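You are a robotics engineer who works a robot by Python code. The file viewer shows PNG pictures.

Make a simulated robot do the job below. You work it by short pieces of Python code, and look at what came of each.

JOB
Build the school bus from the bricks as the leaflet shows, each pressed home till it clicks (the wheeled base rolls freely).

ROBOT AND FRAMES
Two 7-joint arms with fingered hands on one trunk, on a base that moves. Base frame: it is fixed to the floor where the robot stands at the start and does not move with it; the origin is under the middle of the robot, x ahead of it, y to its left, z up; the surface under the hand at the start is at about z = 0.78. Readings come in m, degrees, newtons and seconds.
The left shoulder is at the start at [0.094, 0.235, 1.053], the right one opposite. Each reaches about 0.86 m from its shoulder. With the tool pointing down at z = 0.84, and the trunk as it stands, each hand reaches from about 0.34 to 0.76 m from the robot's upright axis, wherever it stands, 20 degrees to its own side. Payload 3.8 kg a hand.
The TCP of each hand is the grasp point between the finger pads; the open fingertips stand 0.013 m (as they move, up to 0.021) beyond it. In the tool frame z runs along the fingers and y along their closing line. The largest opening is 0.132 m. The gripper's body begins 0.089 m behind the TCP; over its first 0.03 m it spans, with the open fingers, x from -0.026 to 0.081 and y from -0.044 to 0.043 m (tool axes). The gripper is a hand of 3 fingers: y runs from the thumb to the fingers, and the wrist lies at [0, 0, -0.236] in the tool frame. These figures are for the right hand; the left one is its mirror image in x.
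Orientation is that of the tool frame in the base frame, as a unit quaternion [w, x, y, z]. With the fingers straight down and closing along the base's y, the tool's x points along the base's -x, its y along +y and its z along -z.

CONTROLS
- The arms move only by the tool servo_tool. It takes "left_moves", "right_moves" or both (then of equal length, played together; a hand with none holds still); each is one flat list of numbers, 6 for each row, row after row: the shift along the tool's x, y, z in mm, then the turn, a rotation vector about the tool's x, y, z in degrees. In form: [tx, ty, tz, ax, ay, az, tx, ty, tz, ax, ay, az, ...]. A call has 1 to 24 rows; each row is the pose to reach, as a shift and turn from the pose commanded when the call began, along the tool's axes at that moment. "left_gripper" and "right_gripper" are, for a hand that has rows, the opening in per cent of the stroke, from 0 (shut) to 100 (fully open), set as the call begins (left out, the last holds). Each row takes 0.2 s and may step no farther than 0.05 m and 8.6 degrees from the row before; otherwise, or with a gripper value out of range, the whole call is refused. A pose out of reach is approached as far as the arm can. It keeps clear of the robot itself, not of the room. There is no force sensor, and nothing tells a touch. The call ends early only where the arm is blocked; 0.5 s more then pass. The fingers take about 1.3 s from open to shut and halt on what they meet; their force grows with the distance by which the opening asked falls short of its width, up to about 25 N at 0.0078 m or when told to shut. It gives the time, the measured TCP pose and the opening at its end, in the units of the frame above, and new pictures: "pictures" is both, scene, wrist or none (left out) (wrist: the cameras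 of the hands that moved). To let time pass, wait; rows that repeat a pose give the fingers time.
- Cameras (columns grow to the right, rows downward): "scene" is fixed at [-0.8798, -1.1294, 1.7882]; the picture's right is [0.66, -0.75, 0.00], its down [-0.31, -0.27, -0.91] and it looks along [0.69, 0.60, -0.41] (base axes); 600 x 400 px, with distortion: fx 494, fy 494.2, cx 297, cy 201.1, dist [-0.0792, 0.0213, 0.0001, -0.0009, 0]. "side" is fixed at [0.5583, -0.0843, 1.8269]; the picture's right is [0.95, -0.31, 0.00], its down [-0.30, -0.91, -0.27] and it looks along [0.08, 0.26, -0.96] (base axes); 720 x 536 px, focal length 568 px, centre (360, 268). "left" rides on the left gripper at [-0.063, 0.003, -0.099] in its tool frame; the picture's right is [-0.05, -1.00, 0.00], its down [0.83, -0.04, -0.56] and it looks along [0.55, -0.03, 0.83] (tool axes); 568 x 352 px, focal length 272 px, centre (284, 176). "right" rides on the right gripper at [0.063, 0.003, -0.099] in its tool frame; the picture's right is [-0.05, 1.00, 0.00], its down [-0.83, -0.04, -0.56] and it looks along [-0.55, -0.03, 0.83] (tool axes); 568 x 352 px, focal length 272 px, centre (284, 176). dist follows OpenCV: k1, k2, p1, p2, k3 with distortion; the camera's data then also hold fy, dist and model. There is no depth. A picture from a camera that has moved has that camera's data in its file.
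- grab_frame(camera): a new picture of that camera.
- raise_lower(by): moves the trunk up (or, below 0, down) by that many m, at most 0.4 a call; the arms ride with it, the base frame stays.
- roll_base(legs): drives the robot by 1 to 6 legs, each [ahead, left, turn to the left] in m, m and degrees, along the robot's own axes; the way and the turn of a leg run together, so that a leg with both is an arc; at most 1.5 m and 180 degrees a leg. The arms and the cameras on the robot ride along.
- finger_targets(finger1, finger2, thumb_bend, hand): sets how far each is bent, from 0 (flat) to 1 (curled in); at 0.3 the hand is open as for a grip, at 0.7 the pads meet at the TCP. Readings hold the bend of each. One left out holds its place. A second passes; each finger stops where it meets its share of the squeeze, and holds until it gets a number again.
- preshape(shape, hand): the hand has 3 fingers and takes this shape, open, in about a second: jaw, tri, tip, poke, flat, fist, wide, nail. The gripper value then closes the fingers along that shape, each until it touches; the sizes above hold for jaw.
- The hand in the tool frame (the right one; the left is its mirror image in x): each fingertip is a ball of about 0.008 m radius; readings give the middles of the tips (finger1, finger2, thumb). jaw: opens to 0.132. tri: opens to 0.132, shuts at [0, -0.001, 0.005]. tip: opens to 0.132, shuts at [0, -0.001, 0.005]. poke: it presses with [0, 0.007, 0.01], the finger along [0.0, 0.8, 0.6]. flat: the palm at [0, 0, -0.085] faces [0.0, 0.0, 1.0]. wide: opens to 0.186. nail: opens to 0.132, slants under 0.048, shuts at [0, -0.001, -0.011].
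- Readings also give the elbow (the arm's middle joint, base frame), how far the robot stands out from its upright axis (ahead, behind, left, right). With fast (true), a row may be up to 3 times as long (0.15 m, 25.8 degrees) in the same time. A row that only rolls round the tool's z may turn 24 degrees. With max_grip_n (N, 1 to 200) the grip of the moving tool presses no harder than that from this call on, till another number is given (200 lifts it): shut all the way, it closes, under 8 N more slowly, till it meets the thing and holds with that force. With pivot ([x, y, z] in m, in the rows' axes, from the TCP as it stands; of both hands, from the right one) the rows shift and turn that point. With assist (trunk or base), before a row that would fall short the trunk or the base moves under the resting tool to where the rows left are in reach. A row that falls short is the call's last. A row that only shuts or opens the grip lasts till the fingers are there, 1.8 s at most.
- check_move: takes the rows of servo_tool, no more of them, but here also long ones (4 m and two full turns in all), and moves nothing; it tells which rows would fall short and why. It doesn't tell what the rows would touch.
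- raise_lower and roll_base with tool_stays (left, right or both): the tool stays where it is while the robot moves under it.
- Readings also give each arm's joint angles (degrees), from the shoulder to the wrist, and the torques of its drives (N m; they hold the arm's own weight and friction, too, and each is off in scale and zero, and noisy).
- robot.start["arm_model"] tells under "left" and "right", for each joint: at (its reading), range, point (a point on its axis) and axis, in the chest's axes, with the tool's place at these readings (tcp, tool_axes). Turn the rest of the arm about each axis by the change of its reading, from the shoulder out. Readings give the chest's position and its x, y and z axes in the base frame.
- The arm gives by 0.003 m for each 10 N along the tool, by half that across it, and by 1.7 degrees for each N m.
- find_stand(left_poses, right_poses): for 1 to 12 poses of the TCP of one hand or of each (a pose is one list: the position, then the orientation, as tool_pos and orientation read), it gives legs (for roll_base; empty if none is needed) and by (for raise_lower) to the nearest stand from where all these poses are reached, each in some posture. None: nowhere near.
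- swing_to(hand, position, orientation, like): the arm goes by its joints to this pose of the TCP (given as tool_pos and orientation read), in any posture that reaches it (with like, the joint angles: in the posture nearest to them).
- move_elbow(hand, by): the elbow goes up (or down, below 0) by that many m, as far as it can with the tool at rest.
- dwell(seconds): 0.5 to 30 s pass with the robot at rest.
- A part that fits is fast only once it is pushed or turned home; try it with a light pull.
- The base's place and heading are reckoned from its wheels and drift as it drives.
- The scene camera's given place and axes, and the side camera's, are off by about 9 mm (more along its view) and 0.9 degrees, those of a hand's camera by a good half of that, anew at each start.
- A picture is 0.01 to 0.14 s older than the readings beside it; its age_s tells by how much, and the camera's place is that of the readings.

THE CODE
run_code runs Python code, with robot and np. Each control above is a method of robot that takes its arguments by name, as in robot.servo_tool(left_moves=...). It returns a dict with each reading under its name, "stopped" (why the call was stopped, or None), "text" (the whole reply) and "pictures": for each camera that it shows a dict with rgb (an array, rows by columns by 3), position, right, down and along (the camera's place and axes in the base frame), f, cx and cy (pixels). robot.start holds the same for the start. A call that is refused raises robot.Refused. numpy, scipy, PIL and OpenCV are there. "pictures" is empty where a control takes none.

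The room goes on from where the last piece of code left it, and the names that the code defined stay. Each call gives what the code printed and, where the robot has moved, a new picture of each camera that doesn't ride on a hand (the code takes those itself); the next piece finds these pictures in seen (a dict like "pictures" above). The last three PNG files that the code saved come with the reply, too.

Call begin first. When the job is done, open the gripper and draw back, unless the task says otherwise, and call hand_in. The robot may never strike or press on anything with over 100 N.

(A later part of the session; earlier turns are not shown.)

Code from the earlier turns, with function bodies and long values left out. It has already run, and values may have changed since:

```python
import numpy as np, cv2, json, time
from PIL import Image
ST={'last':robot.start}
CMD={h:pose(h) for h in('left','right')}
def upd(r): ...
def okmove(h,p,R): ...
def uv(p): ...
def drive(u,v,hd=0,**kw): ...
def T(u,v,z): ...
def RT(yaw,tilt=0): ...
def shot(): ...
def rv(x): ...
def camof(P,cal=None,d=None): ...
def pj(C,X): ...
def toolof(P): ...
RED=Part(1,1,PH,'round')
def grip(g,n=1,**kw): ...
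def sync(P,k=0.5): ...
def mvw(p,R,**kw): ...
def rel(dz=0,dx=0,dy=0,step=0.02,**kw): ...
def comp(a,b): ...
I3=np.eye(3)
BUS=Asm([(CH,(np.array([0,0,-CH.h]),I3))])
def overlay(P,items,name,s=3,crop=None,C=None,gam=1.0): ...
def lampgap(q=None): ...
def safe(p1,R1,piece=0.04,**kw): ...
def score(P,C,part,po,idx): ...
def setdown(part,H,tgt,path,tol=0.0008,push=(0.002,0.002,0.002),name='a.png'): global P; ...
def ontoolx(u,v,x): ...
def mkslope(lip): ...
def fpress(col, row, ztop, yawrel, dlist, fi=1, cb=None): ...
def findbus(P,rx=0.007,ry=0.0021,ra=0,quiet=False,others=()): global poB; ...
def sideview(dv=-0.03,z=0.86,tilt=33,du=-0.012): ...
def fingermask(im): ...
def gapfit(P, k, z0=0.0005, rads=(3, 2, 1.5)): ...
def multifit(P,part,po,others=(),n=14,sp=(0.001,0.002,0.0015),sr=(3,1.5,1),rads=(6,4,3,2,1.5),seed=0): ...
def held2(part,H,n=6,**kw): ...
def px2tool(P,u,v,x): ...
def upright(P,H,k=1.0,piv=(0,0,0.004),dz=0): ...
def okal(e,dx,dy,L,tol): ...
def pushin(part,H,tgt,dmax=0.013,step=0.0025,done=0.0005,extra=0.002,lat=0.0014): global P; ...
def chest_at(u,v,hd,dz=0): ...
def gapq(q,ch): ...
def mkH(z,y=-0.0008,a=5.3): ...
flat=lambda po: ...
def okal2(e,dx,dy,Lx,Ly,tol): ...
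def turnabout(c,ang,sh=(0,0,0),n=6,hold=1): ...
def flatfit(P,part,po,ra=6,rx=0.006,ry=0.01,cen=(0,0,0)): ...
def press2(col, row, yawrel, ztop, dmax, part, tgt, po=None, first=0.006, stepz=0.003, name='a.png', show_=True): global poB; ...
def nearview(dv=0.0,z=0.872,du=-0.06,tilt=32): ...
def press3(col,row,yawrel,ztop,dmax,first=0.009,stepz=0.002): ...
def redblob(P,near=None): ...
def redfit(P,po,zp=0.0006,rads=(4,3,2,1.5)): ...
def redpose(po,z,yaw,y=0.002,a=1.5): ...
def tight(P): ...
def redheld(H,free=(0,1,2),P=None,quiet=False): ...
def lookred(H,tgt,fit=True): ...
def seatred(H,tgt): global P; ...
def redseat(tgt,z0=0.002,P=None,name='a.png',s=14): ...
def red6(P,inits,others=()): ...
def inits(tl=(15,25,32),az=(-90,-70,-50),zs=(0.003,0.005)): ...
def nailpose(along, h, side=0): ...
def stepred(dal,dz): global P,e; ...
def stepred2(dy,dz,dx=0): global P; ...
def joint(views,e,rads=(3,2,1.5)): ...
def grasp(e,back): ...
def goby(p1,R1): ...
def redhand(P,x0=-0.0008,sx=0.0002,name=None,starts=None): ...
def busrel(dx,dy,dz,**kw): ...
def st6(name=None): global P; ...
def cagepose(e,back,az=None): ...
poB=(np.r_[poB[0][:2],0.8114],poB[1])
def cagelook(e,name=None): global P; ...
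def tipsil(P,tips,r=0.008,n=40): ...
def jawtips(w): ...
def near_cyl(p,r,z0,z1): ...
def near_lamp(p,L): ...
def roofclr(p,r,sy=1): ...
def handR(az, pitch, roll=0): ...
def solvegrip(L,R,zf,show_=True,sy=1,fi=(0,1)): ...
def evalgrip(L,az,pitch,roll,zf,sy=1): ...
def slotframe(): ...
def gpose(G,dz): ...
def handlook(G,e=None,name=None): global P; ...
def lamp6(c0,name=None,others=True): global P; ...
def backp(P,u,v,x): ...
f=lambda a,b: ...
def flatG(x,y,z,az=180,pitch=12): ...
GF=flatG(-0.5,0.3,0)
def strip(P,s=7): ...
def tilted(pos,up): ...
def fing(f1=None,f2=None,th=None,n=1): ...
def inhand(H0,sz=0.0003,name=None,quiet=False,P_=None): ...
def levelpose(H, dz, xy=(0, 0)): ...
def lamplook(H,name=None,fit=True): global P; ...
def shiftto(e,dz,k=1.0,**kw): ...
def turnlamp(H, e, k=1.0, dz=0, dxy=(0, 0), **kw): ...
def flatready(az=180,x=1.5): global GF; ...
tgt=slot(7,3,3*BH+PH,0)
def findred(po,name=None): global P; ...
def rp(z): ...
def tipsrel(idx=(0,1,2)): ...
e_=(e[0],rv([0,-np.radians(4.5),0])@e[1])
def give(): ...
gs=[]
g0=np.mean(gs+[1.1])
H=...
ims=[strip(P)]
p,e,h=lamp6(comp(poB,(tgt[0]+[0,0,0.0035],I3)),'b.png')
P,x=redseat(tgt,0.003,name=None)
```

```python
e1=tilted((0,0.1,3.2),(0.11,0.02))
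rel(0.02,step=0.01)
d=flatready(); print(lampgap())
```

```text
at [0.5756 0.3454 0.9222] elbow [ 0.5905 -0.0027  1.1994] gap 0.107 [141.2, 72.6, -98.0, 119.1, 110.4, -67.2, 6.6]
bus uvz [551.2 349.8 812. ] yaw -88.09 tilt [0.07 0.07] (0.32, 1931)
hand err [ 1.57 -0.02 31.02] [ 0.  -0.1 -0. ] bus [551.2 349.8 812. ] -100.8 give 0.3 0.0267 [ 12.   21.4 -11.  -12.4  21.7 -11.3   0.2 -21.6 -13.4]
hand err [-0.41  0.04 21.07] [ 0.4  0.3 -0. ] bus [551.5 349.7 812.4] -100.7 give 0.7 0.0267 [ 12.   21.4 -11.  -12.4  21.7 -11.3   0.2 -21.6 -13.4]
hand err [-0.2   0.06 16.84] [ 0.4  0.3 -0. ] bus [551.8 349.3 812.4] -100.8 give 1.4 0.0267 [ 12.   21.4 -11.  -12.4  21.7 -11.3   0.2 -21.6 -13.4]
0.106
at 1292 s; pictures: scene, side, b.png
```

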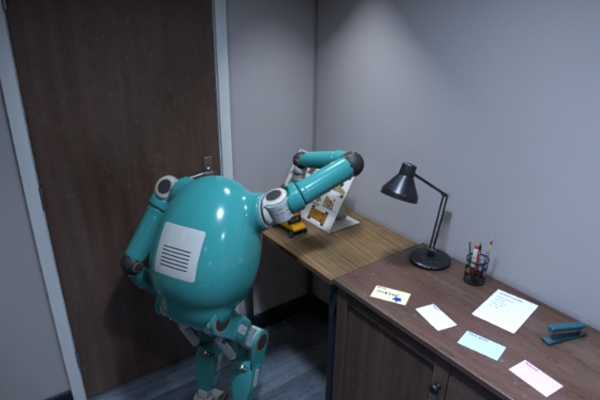

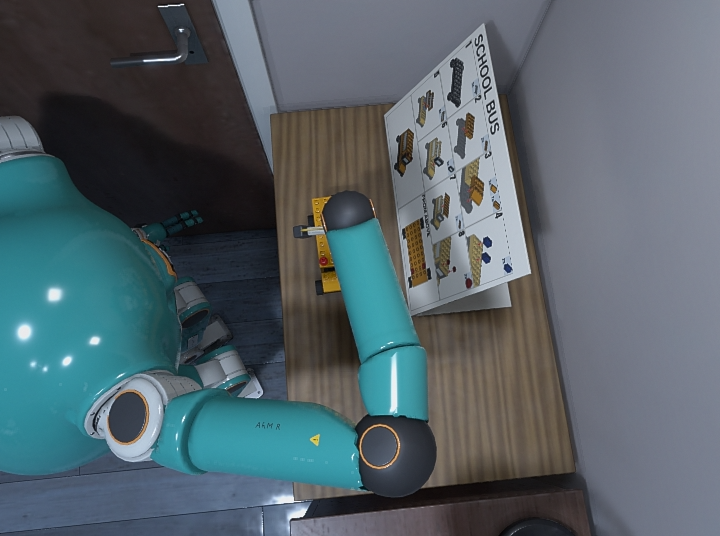

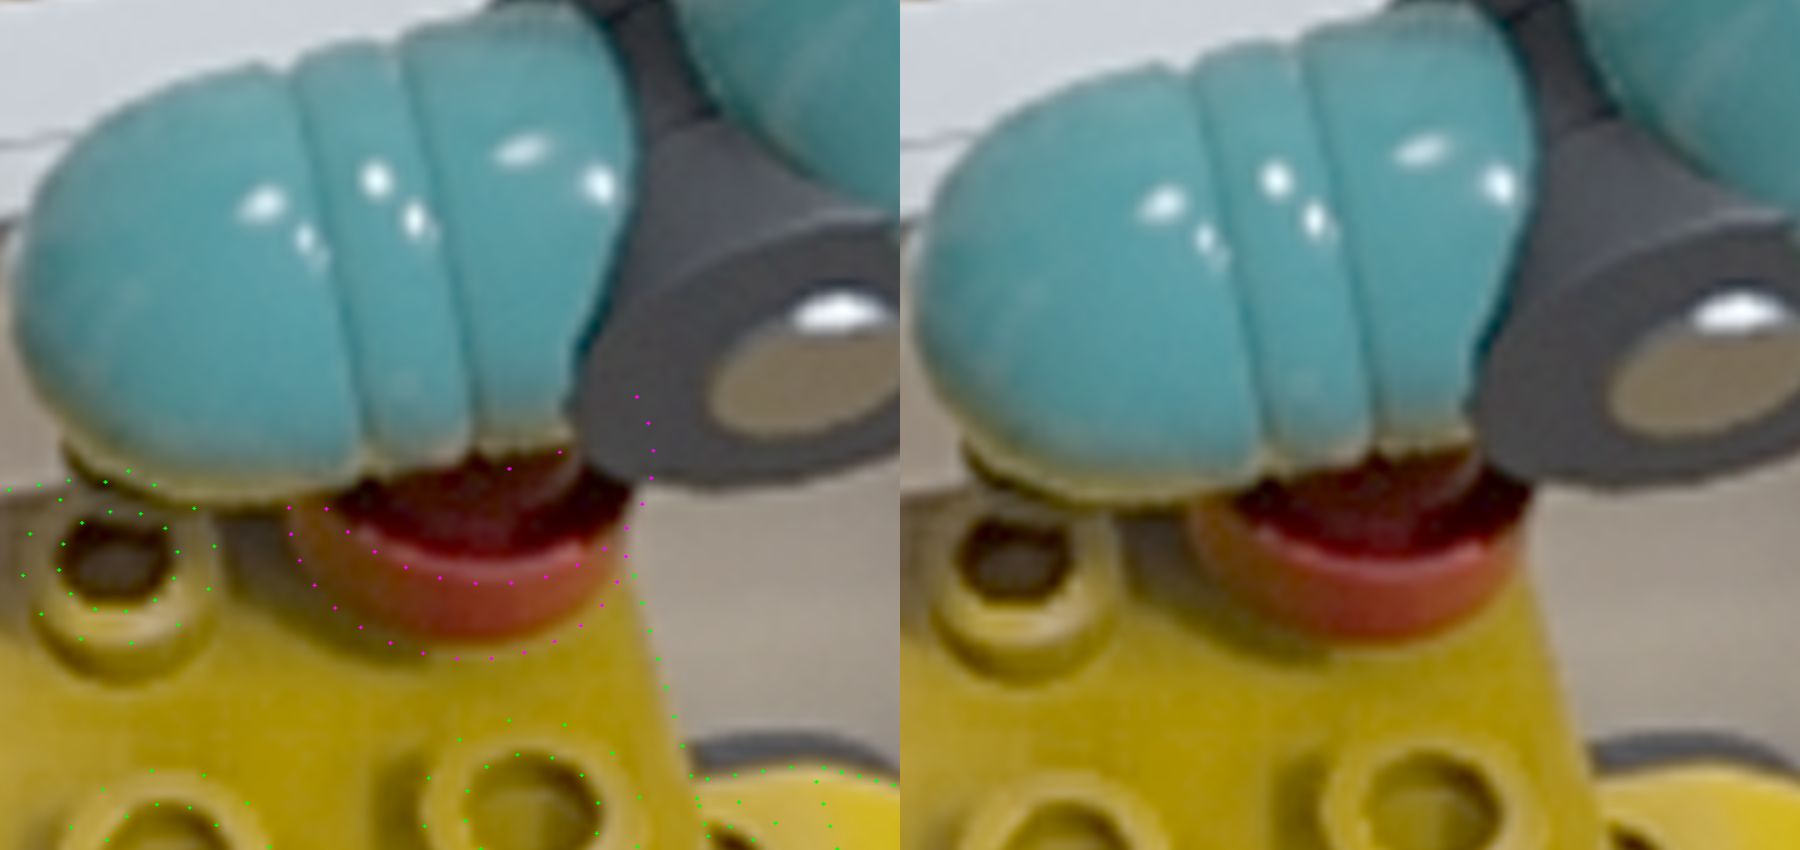

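```python
V=[]
rel(0.03,step=0.01); upd(robot.preshape(shape='jaw',hand='right'))
c=uv(comp(poB,tgt)[0]); ims=[]
def view(u,v,z,yaw,tilt):
    global P
    safe(T(u,v,z),RT(yaw,tilt)); rel(0,hold=2); P=shot(); findbus(P,0.006,0.002,1); V.append((tight(P),poB))
    u_,v_=pj(camof(P),comp(poB,tgt)[0][None])[0].astype(int); ims.append(overlay(P,[],None,12,(max(0,u_-35),max(0,v_-40),u_+35,v_+22),gam=0.6))
view(c[0]-0.02,c[1],0.90,2,35)
safe(T(c[0]-0.01,c[1]-0.01,0.94),RT(30,10)); 
if okmove('right',T(c[0],c[1]-0.035,0.90),RT(92,25)):
    safe(T(c[0],c[1]-0.03,0.94),RT(92,5)); view(c[0],c[1]-0.035,0.90,92,25)
Image.fromarray(np.hstack(ims)).save('a.png')
for z in (0.003,0.004): e2=joint(V,(np.array([0,0.0003,z]),e1[1]))
```

```text
at [0.5573 0.31   0.8999] elbow [0.577  0.0963 1.2408] gap 0.207 [150.1, 54.9, -107.3, 140.6, 78.8, -84.0, 49.9]
bus uvz [551.6 349.9 812. ] yaw -88.22 tilt [0.01 0.06] (0.28, 1259)
at [0.5665 0.3003 0.9414] elbow [ 0.576  -0.0127  1.2233] gap 0.104 [149.1, 74.7, -100.9, 127.6, 106.0, -74.7, -14.0]
at [0.5785 0.2816 0.9396] elbow [ 0.5809 -0.042   1.1995] gap 0.072 [142.6, 79.7, -95.8, 122.1, 113.4, -78.4, -86.7]
elbow up [ 0.5514 -0.071   1.2196] 0.057
at [0.5786 0.2758 0.9009] elbow [ 0.5494 -0.1124  1.1804] gap 0.008 [145.3, 94.2, -112.6, 133.2, 105.8, -50.8, -93.6]
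bus uvz [551.8 349.4 811.3] yaw -88.01 tilt [0.01 0.18] (0.28, 1516)
joint [0.15 0.47 3.32] [ 0.093 -0.002  0.996] tilt 5.3 [(0.33, 62), (0.45, 62)]
joint [0.16 0.48 3.32] [ 0.092 -0.002  0.996] tilt 5.3 [(0.32, 62), (0.46, 62)]
at 1305 s; pictures: scene, side, a.png
```

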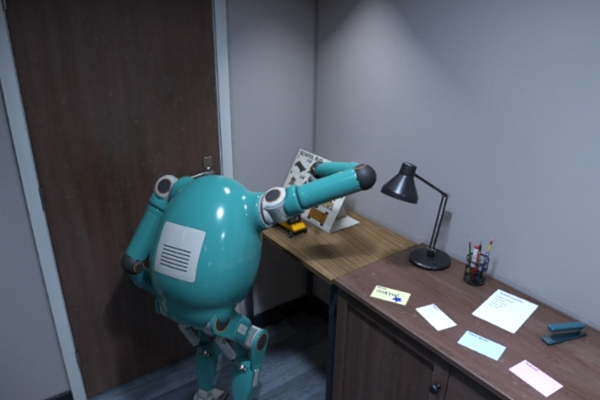

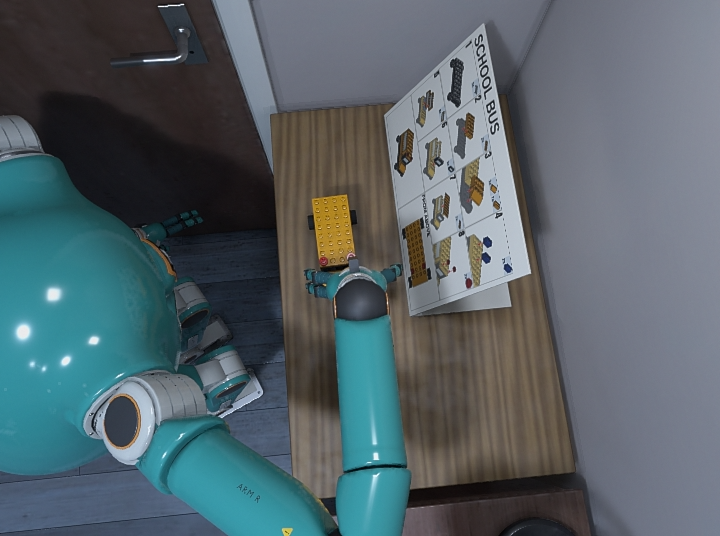

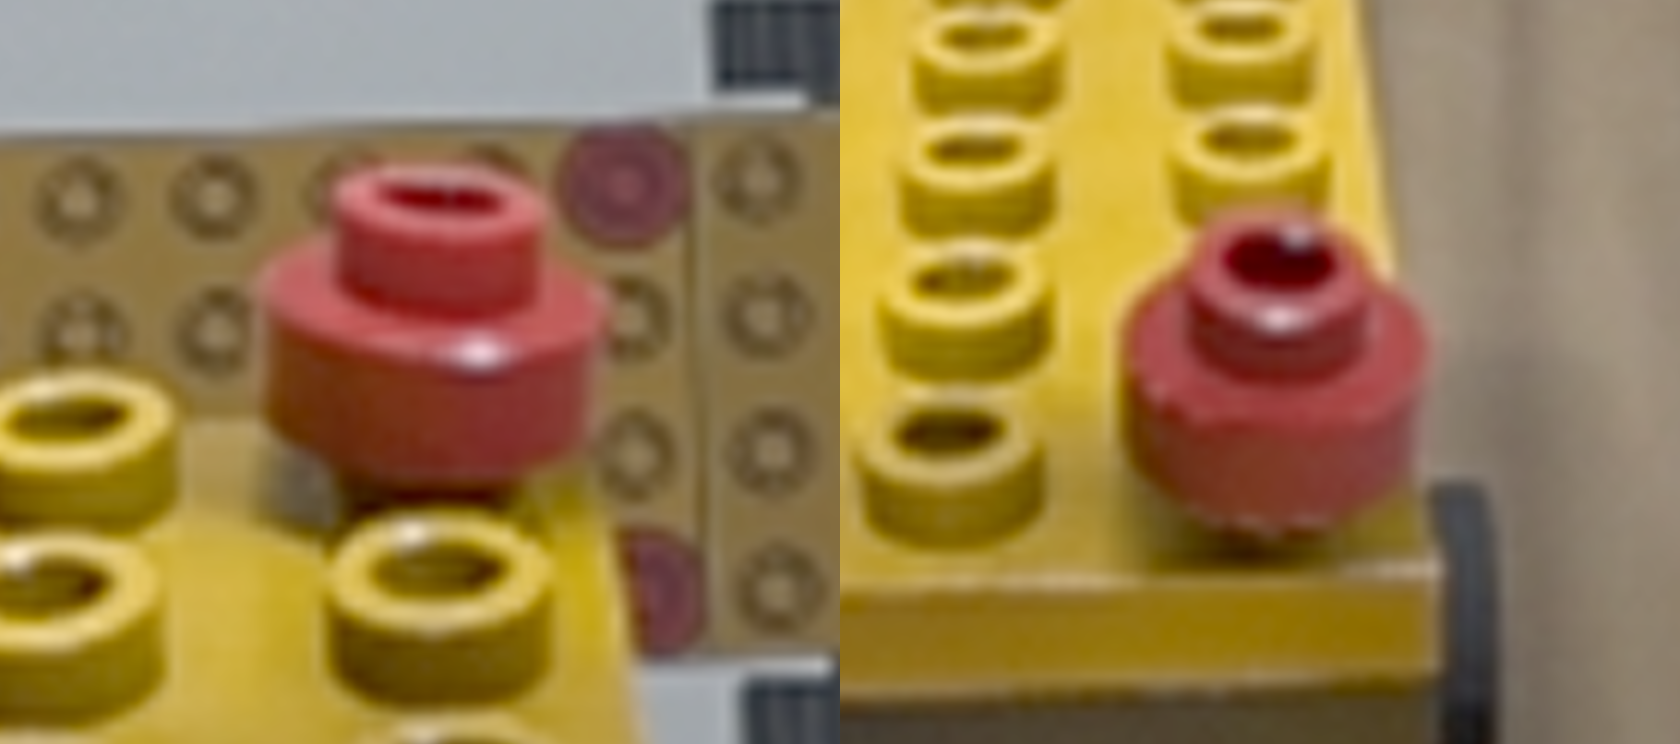

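```python
mvw(T(c[0],c[1]-0.025,0.94),RT(92,5),step=0.015,astep=5); print(lampgap(),uv(ST['last']['right_elbow']))
mvw(T(c[0]-0.01,c[1]+0.03,0.945),RT(45,0),step=0.02,astep=7); print(lampgap(),uv(ST['last']['right_elbow']))
mvw(T(c[0],c[1]+0.035,0.94),RT(2,0),step=0.02,astep=7); print(lampgap(),uv(ST['last']['right_elbow']))
a=robot.start['pictures']['scene']['rgb']; b=robot.grab_frame(camera='scene')['pictures']['scene']['rgb']
cr=(slice(150,290),slice(370,510))
Image.fromarray(np.hstack([a[cr],b[cr],np.clip(np.abs(a[cr].astype(int)-b[cr])*4,0,255).astype(np.uint8)])).resize((1680,560),Image.LANCZOS).save('a.png')
```

```text
0.089 [ 0.5667 -0.0323  1.2236]
0.164 [0.5767 0.0463 1.2402]
0.173 [0.5771 0.054  1.2449]
at 1310 s; pictures: scene, side, a.png
```

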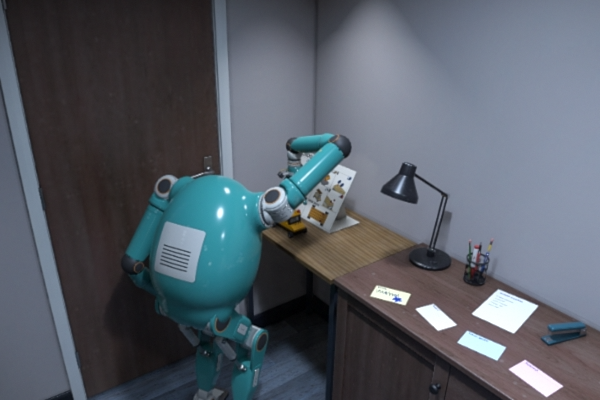

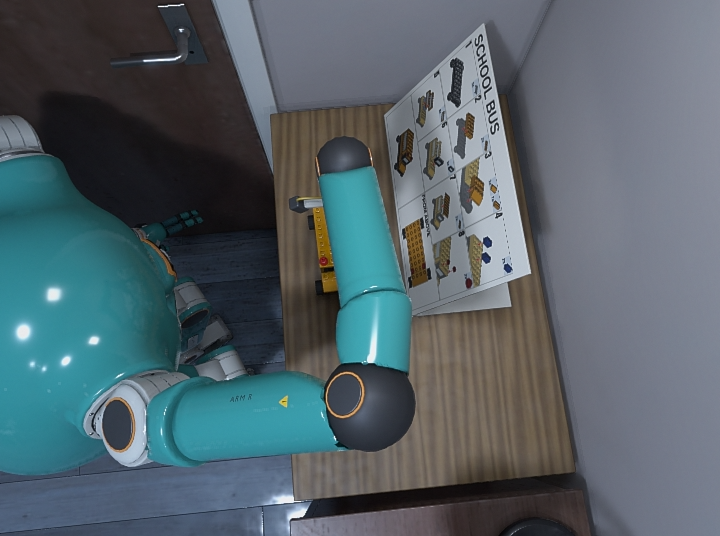

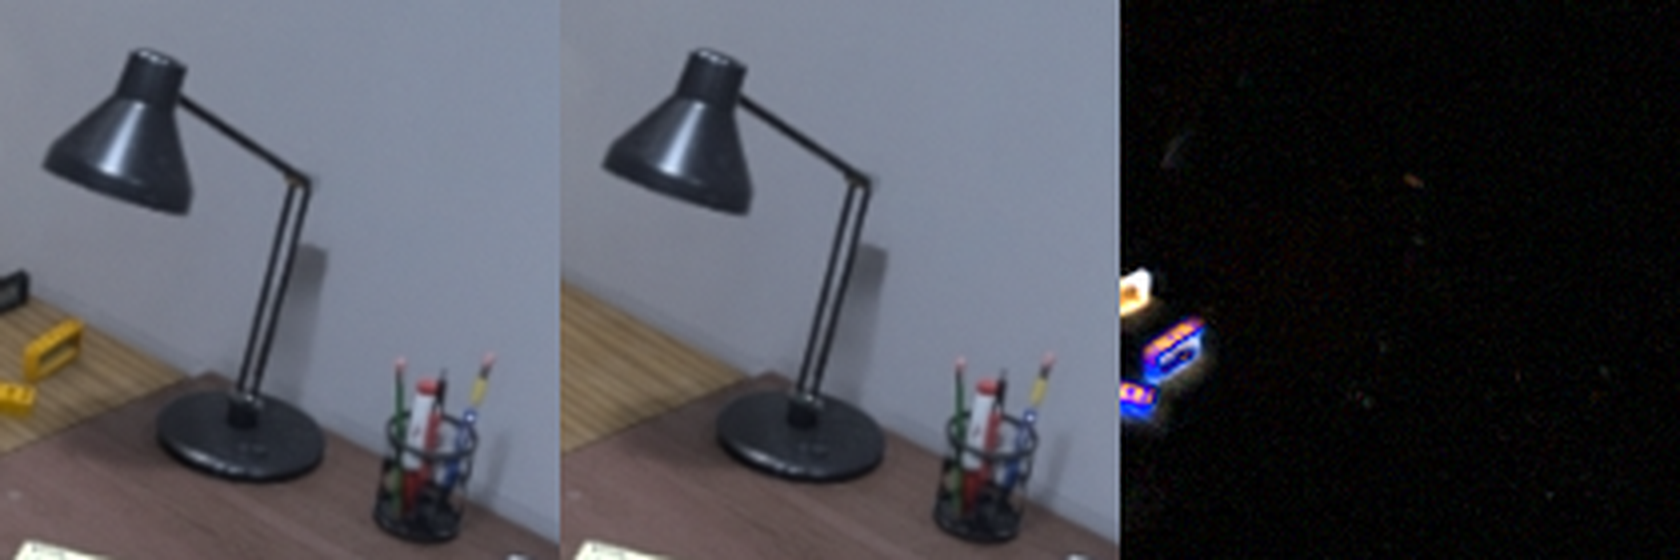

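```python
e1=e2
d=flatready(); ims=[strip(P)]
for k,dz in enumerate((d[2]/1000-0.0142,0.0012,0.0015)):
    busrel(0,(0.0003-d[1]/1000)*0.6 if k<2 else 0,-dz,step=0.0005,hold=2); d=handlook(GF,e1); ims.append(strip(P))
Image.fromarray(np.hstack(ims)).save('a.png'); print(lampgap())
```

```text
at [0.5763 0.3445 0.9218] elbow [0.5837 0.0058 1.2238] gap 0.121 [148.2, 71.3, -108.1, 118.9, 113.2, -61.7, 4.2]
bus uvz [551.1 351.  812. ] yaw -88.17 tilt [ 0.03 -0.01] (0.33, 1933)
hand err [ 0.06  0.68 29.91] [0.2 0.4 0.2] bus [551.1 351.  812. ] -100.9 give 0.2 0.0262 [ 12.1  20.6 -10.8 -12.5  21.1 -10.9   0.1 -23.  -12.4]
hand err [-0.05  0.55 20.57] [-0.1  0.   0.1] bus [551.5 349.4 811.7] -100.8 give -0.5 0.0262 [ 12.1  20.6 -10.8 -12.5  21.1 -10.9   0.1 -23.  -12.4]
hand err [-0.07 -0.98 16.27] [-0.1 -0.   0.1] bus [551.7 348.8 812.3] -100.7 give 0.1 0.0262 [ 12.1  20.6 -10.8 -12.5  21.1 -10.9   0.1 -23.  -12.4]
hand err [ 0.54 -0.21 16.27] [-0.  -0.   0.1] bus [552.2 349.2 812.2] -100.7 give 0.0 0.0262 [ 12.1  20.6 -10.8 -12.5  21.1 -10.9   0.1 -23.  -12.4]
hand err [-0.85  0.2  14.45] [-0.1  0.   0.1] bus [552.7 348.3 812.2] -100.9 give 0.3 0.0268 [ 12.1  20.6 -10.8 -12.5  21.1 -10.9   0.1 -23.  -12.4]
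hand err [-1.77  0.11 13.89] [-0.1 -0.   0.1] bus [552.7 347.4 812.1] -100.7 give 0.9 0.0266 [ 12.1  20.6 -10.8 -12.5  21.1 -10.9   0.1 -23.  -12.4]
hand err [-2.62  0.56 12.66] [-0.  -0.4 -0.1] bus [551.7 347.1 811.6] -100.8 give 0.6 0.0266 [ 12.1  20.6 -10.8 -12.5  21.1 -10.9   0.1 -23.  -12.4]
0.125
at 1322 s; pictures: scene, side, b.png, a.png
```

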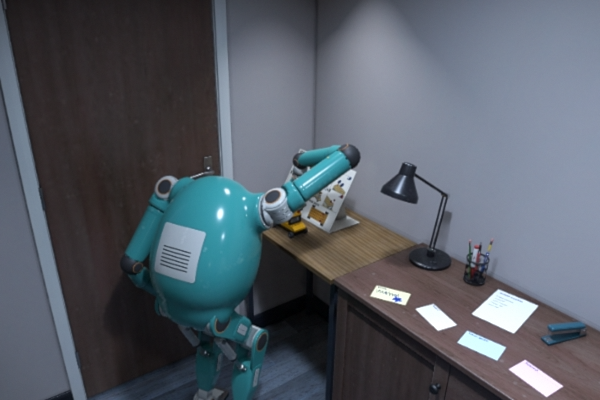

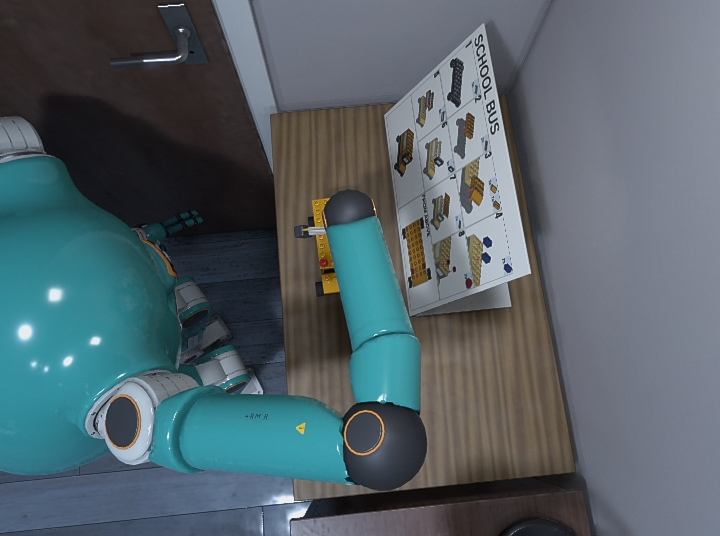

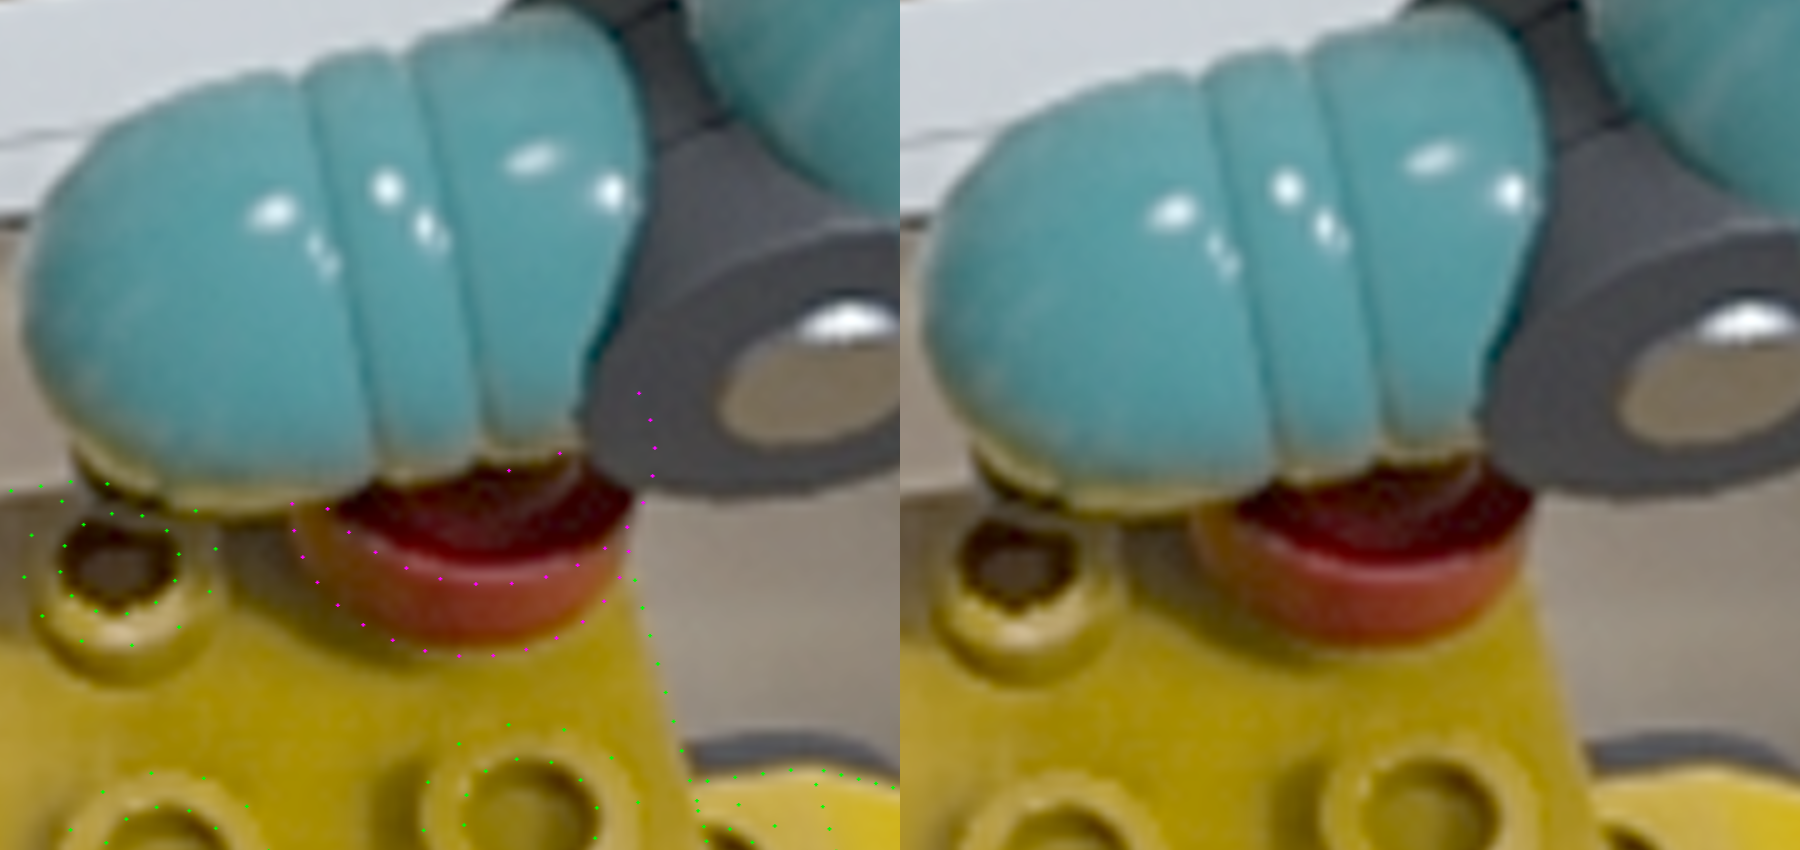

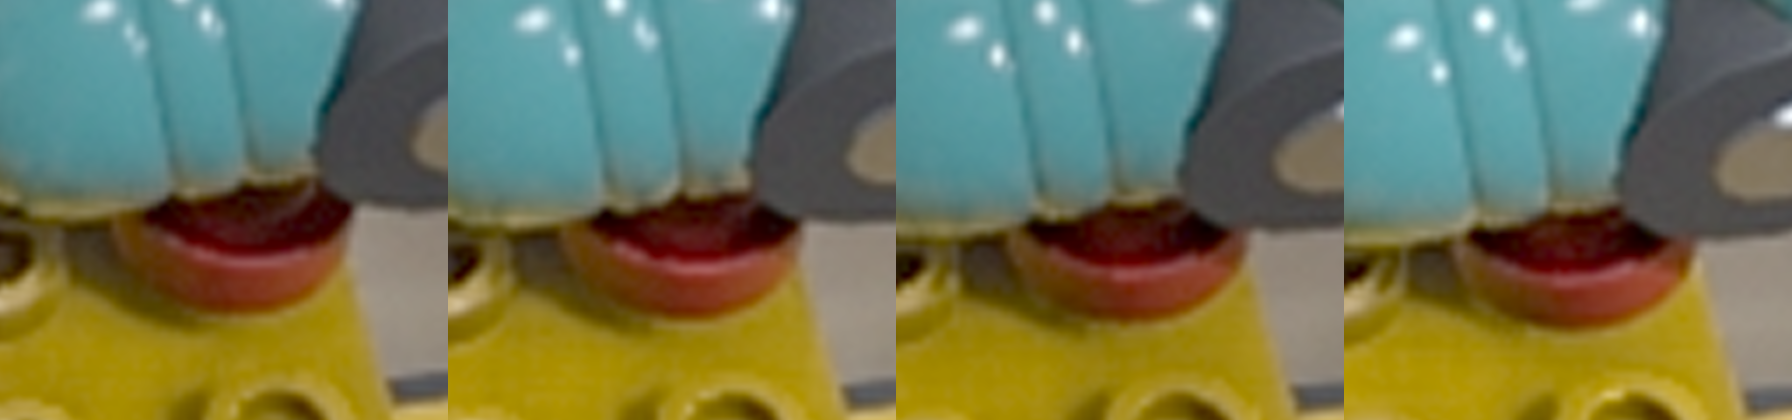

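```python
P,x=redseat(tgt,0.002,name=None); ims=[]
for k in range(3):
    rel(-0.0012,step=0.0004,hold=2); d=handlook(GF,e1); ims.append(strip(P)); P,x=redseat(tgt,0.001,name='b.png')
    if np.hypot(x[1],x[2])>np.radians(12): break
Image.fromarray(np.hstack(ims)).save('a.png')
```

```text
lamp gap 2.86 tilt [-3.8 -4.1] 0.18 25 bus uvz [551.7 347.1 811.6] yaw -88.11 tilt [0.07 0.01]
hand err [-2.61  0.34 12.21] [ 0.  -0.4 -0.1] bus [551.7 347.2 811.6] -100.8 give 1.4 0.0266 [ 12.1  20.6 -10.8 -12.5  21.1 -10.9   0.1 -23.  -12.4]
lamp gap 2.34 tilt [-2.8 -3.8] 0.14 26 bus uvz [551.7 347.2 811.6] yaw -88.12 tilt [0.07 0.01]
hand err [-1.74  0.54 10.86] [ 0.1 -0.4 -0.2] bus [551.9 348.  811.3] -100.8 give 0.9 0.0266 [ 12.1  20.6 -10.8 -12.5  21.1 -10.9   0.1 -23.  -12.4]
lamp gap 1.58 tilt [-2.8 -2. ] 0.11 25 bus uvz [551.9 348.  811.3] yaw -88.09 tilt [0.04 0.01]
hand err [-1.01  0.21 10.16] [ 0.1 -0.5 -0.2] bus [551.1 349.4 812.2] -100.8 give 2.3 0.0267 [ 12.1  20.6 -10.8 -12.5  21.1 -10.9   0.4 -21.7 -13.4]
lamp gap 1.70 tilt [-1.5 -0.5] 0.38 10 bus uvz [551.1 349.4 812.2] yaw -88.10 tilt [0.09 0.01]
at 1326 s; pictures: scene, side, b.png, a.png
```

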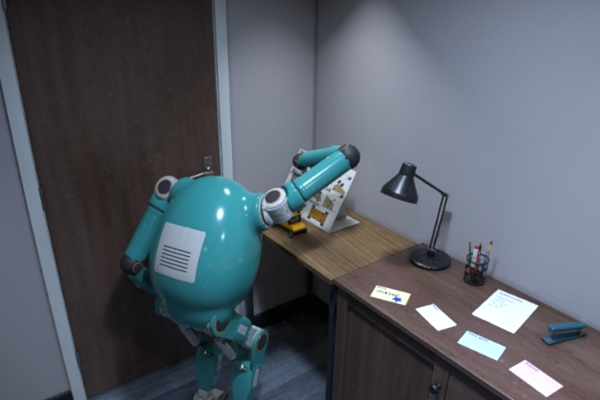

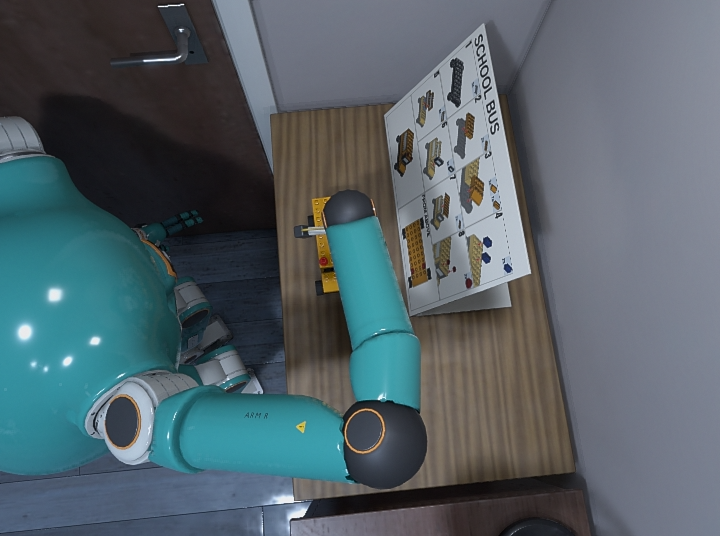

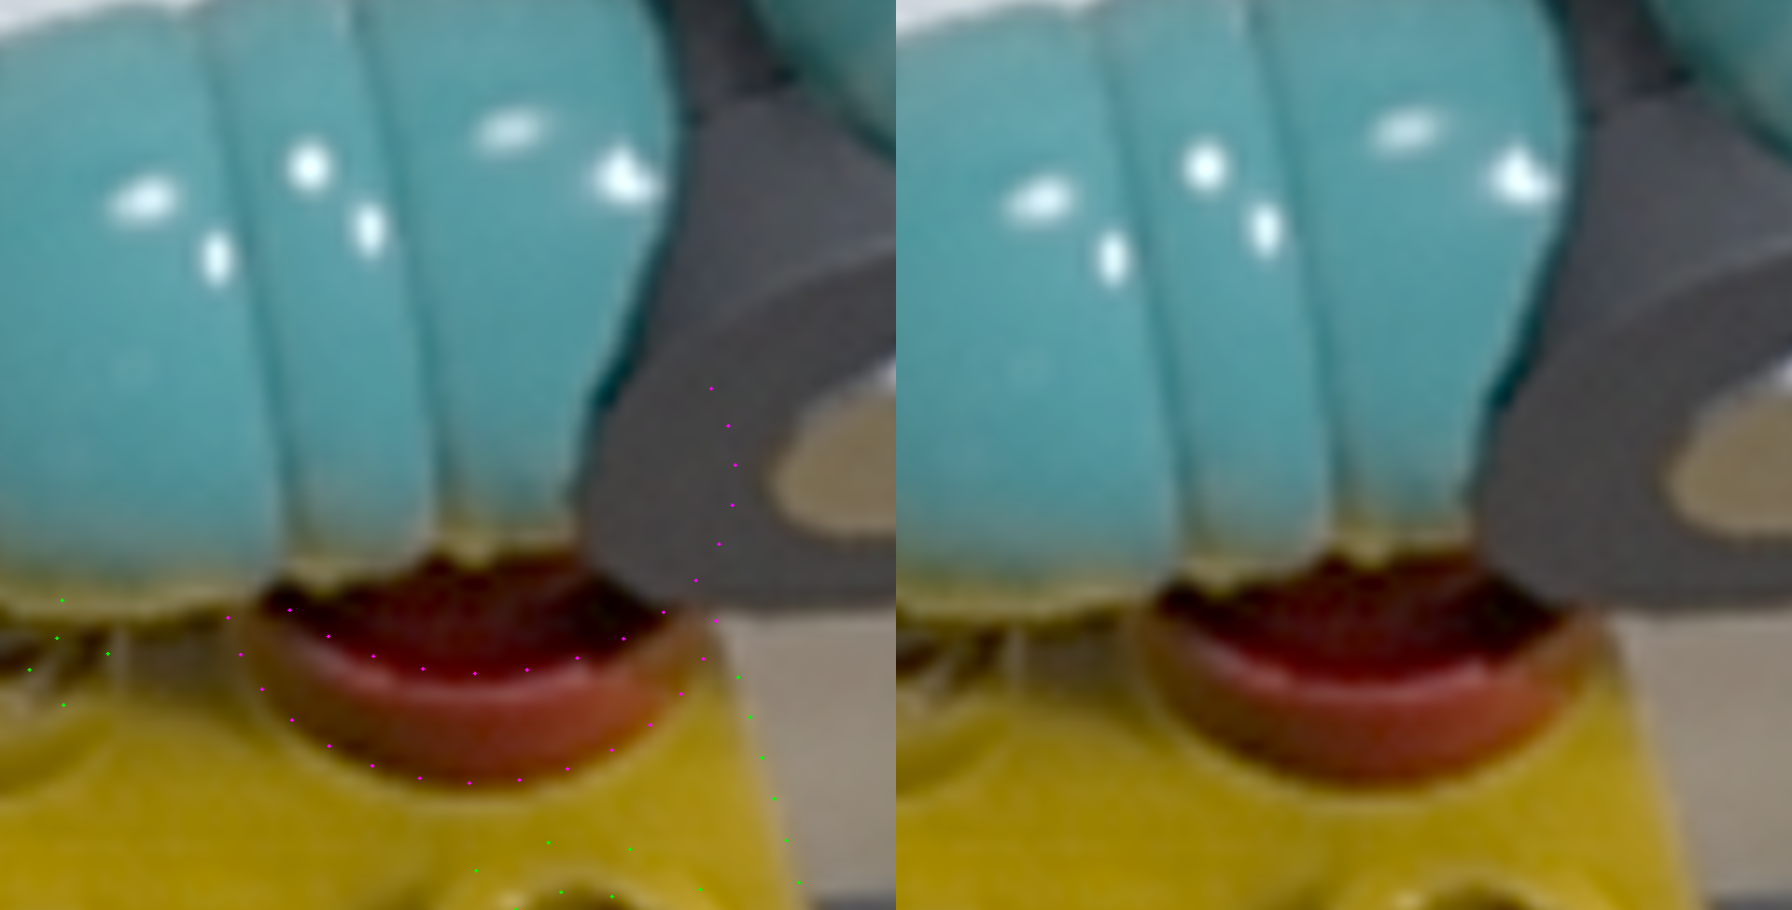

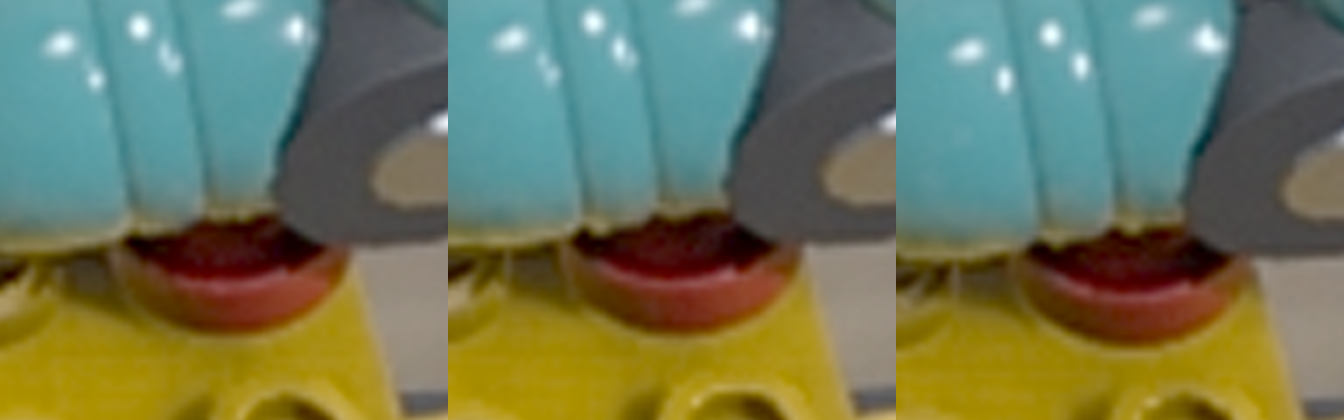

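```python
ims=[]
for k in range(3):
    rel(-0.0014,step=0.0005,hold=2); d=handlook(GF,e1); ims.append(strip(P))
Image.fromarray(np.hstack(ims)).save('b.png')
rel(0.009,step=0.002); rel(0.03,step=0.01)
upd(robot.preshape(shape='jaw',hand='right'))
c=uv(comp(poB,tgt)[0]); ims=[]; V=[]
view(c[0]-0.02,c[1]+0.01,0.90,2,35); P,x=redseat(tgt,0.0,P=P)
```

```text
hand err [-1.55  0.09 10.58] [ 0.1 -0.6 -0.2] bus [551.1 348.5 812.2] -100.8 give 4.1 0.027 [ 12.1  20.6 -10.8 -12.5  21.1 -10.9  -0.3 -21.9 -12. ]
hand err [-1.08  0.05 10.27] [ 0.3 -0.7 -0.2] bus [551.5 349.4 812.3] -100.7 give 5.3 0.0271 [ 12.1  20.6 -10.8 -12.5  21.1 -10.9  -0.3 -21.9 -12. ]
hand err [-0.83  0.05  9.89] [ 0.3 -0.7 -0.1] bus [551.5 349.9 812.3] -100.7 give 6.4 0.0274 [ 12.1  20.6 -10.8 -12.5  21.1 -10.9  -0.3 -21.9 -12. ]
at [0.5564 0.3203 0.9006] elbow [0.5696 0.1076 1.2532] gap 0.219 [152.9, 52.6, -109.5, 138.5, 80.4, -81.5, 49.5]
bus uvz [550.6 345.8 811.9] yaw -88.12 tilt [-0.03  0.05] (0.29, 1334)
lamp gap 0.26 tilt [ 2.9 -0.5] 0.27 62 bus uvz [550.6 345.8 811.9] yaw -88.12 tilt [-0.03  0.05]
at 1336 s; pictures: scene, side, b.png, a.png
```

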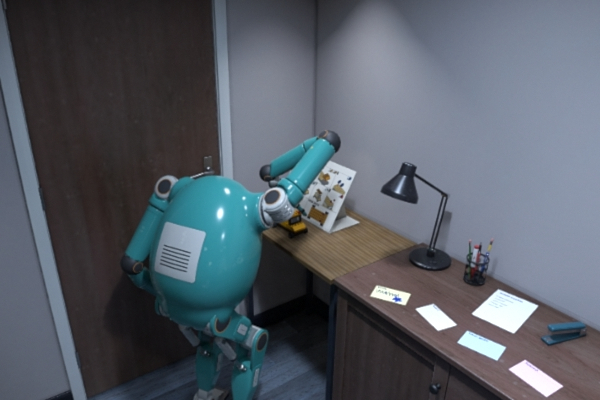

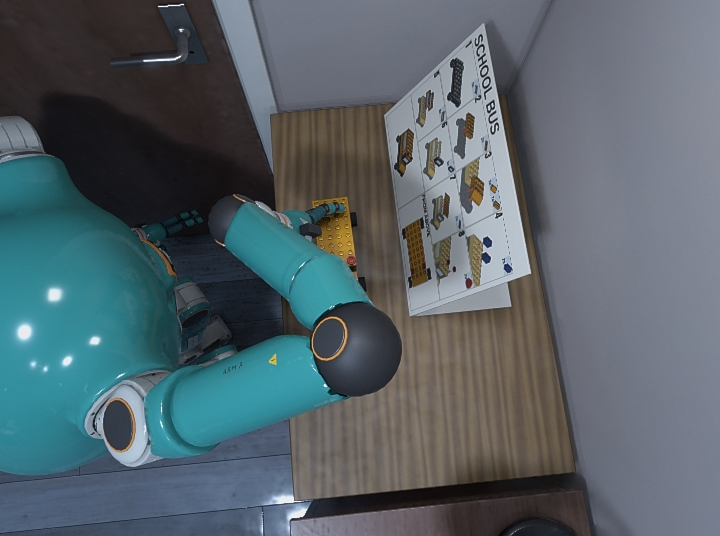

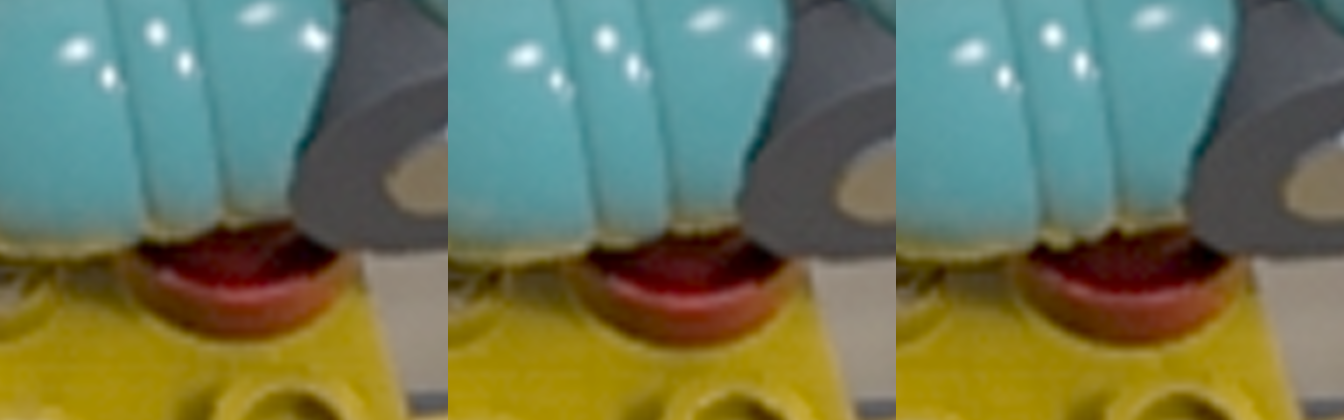

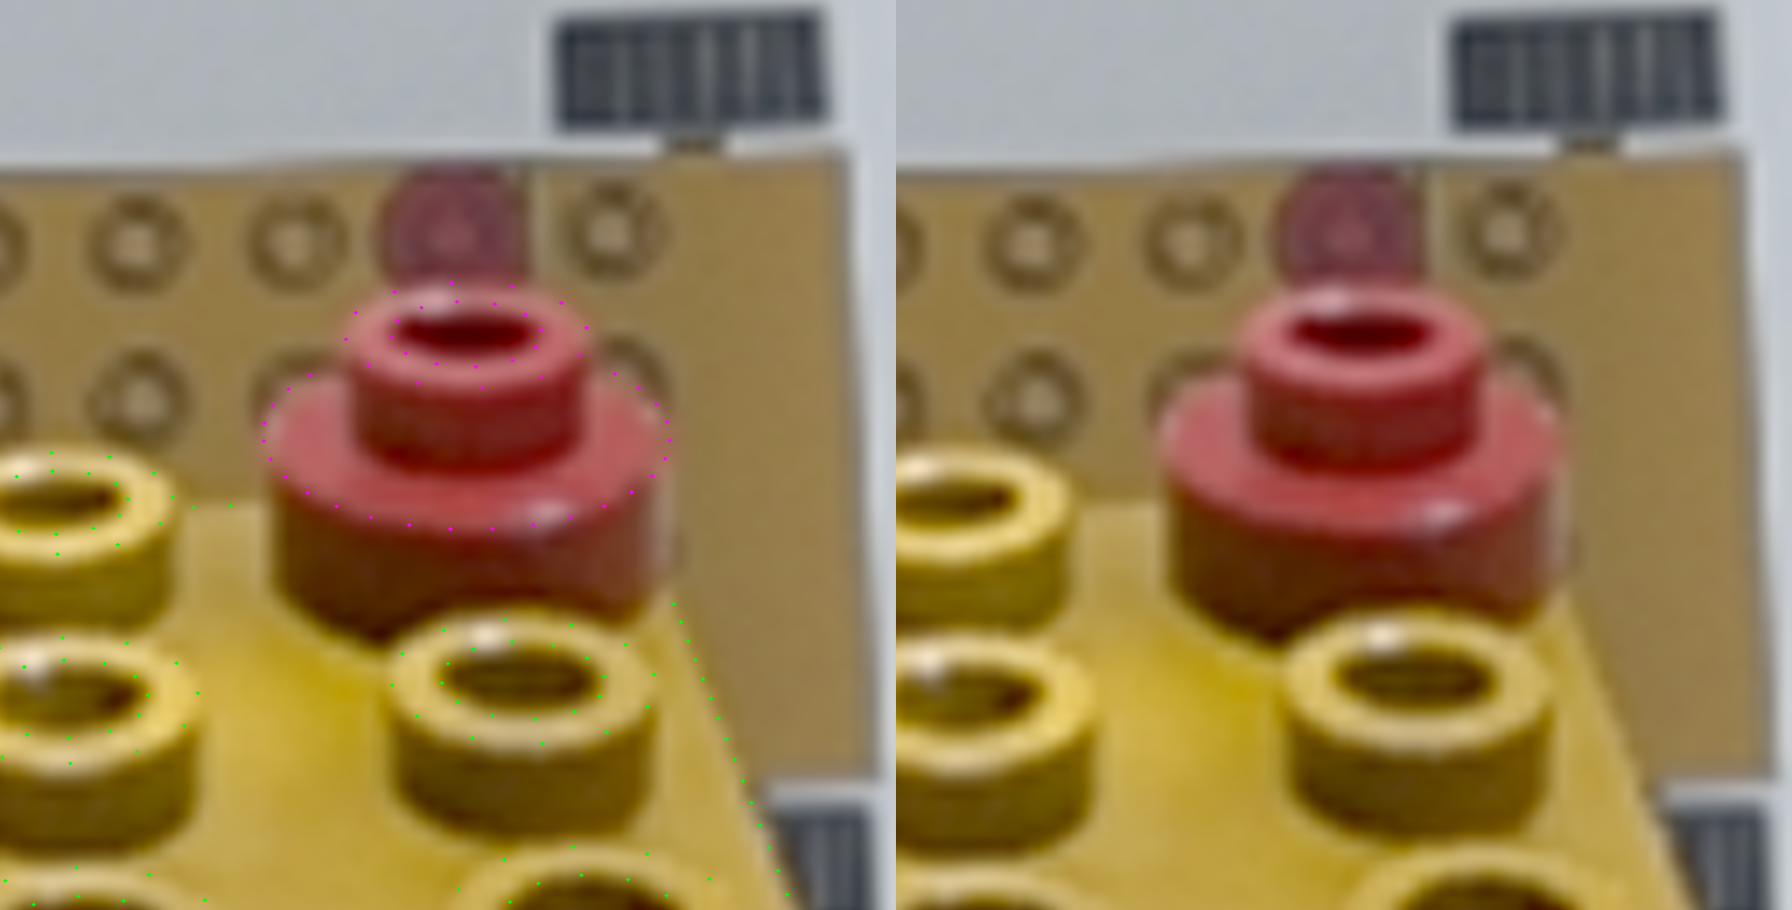

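```python
BUS.add(RED,tgt)
safe(T(c[0]-0.03,c[1]+0.03,0.96),RT(2,10)); safe(T(0.545,0.47,0.97),RT(27,0))
r=drive(0.012,0.238,1); print(r['stopped'],uv(r['right_tool_pos']),lampgap())
b=uv(poB[0]); safe(T(b[0]-0.03,b[1],0.95),RT(0,0)); rel(0,hold=2); P=shot(); findbus(P,0.01,0.007,1.5); sync(P,0.7)
P=nearview(0.0,0.86,-0.075,40); Pn=P
im=overlay(P,[],None,4,(120,60,450,300),gam=0.6); Image.fromarray(im).save('a.png')
```

```text
at [0.5486 0.3431 0.9606] elbow [0.5798 0.0534 1.2415] gap 0.17 [149.0, 62.7, -96.1, 120.1, 109.4, -81.3, 18.8]
at [0.5461 0.4709 0.9701] elbow [0.5763 0.1742 1.208 ] gap 0.253 [142.3, 41.4, -89.3, 87.1, 116.6, -87.2, -16.1]
base [0.0648, 0.2315, -11.2] [0.0123 0.2401 0.    ] [0.534, 0.28, 0.368, 0.325]
None [0.5007 0.2667 0.9707] 0.178
at [0.5206 0.3469 0.9508] elbow [0.4001 0.0703 1.1861] gap 0.236 [141.3, 25.8, -89.9, 68.1, 116.0, -87.8, -18.0]
bus uvz [550.6 348.8 811.5] yaw -87.72 tilt [ 0.1  -0.01] (0.23, 1881)
bus uvz [550.7 348.3 811.3] yaw -87.95 tilt [-0.02  0.02] (0.41, 1607)
at 1350 s; pictures: scene, side, a.png
```

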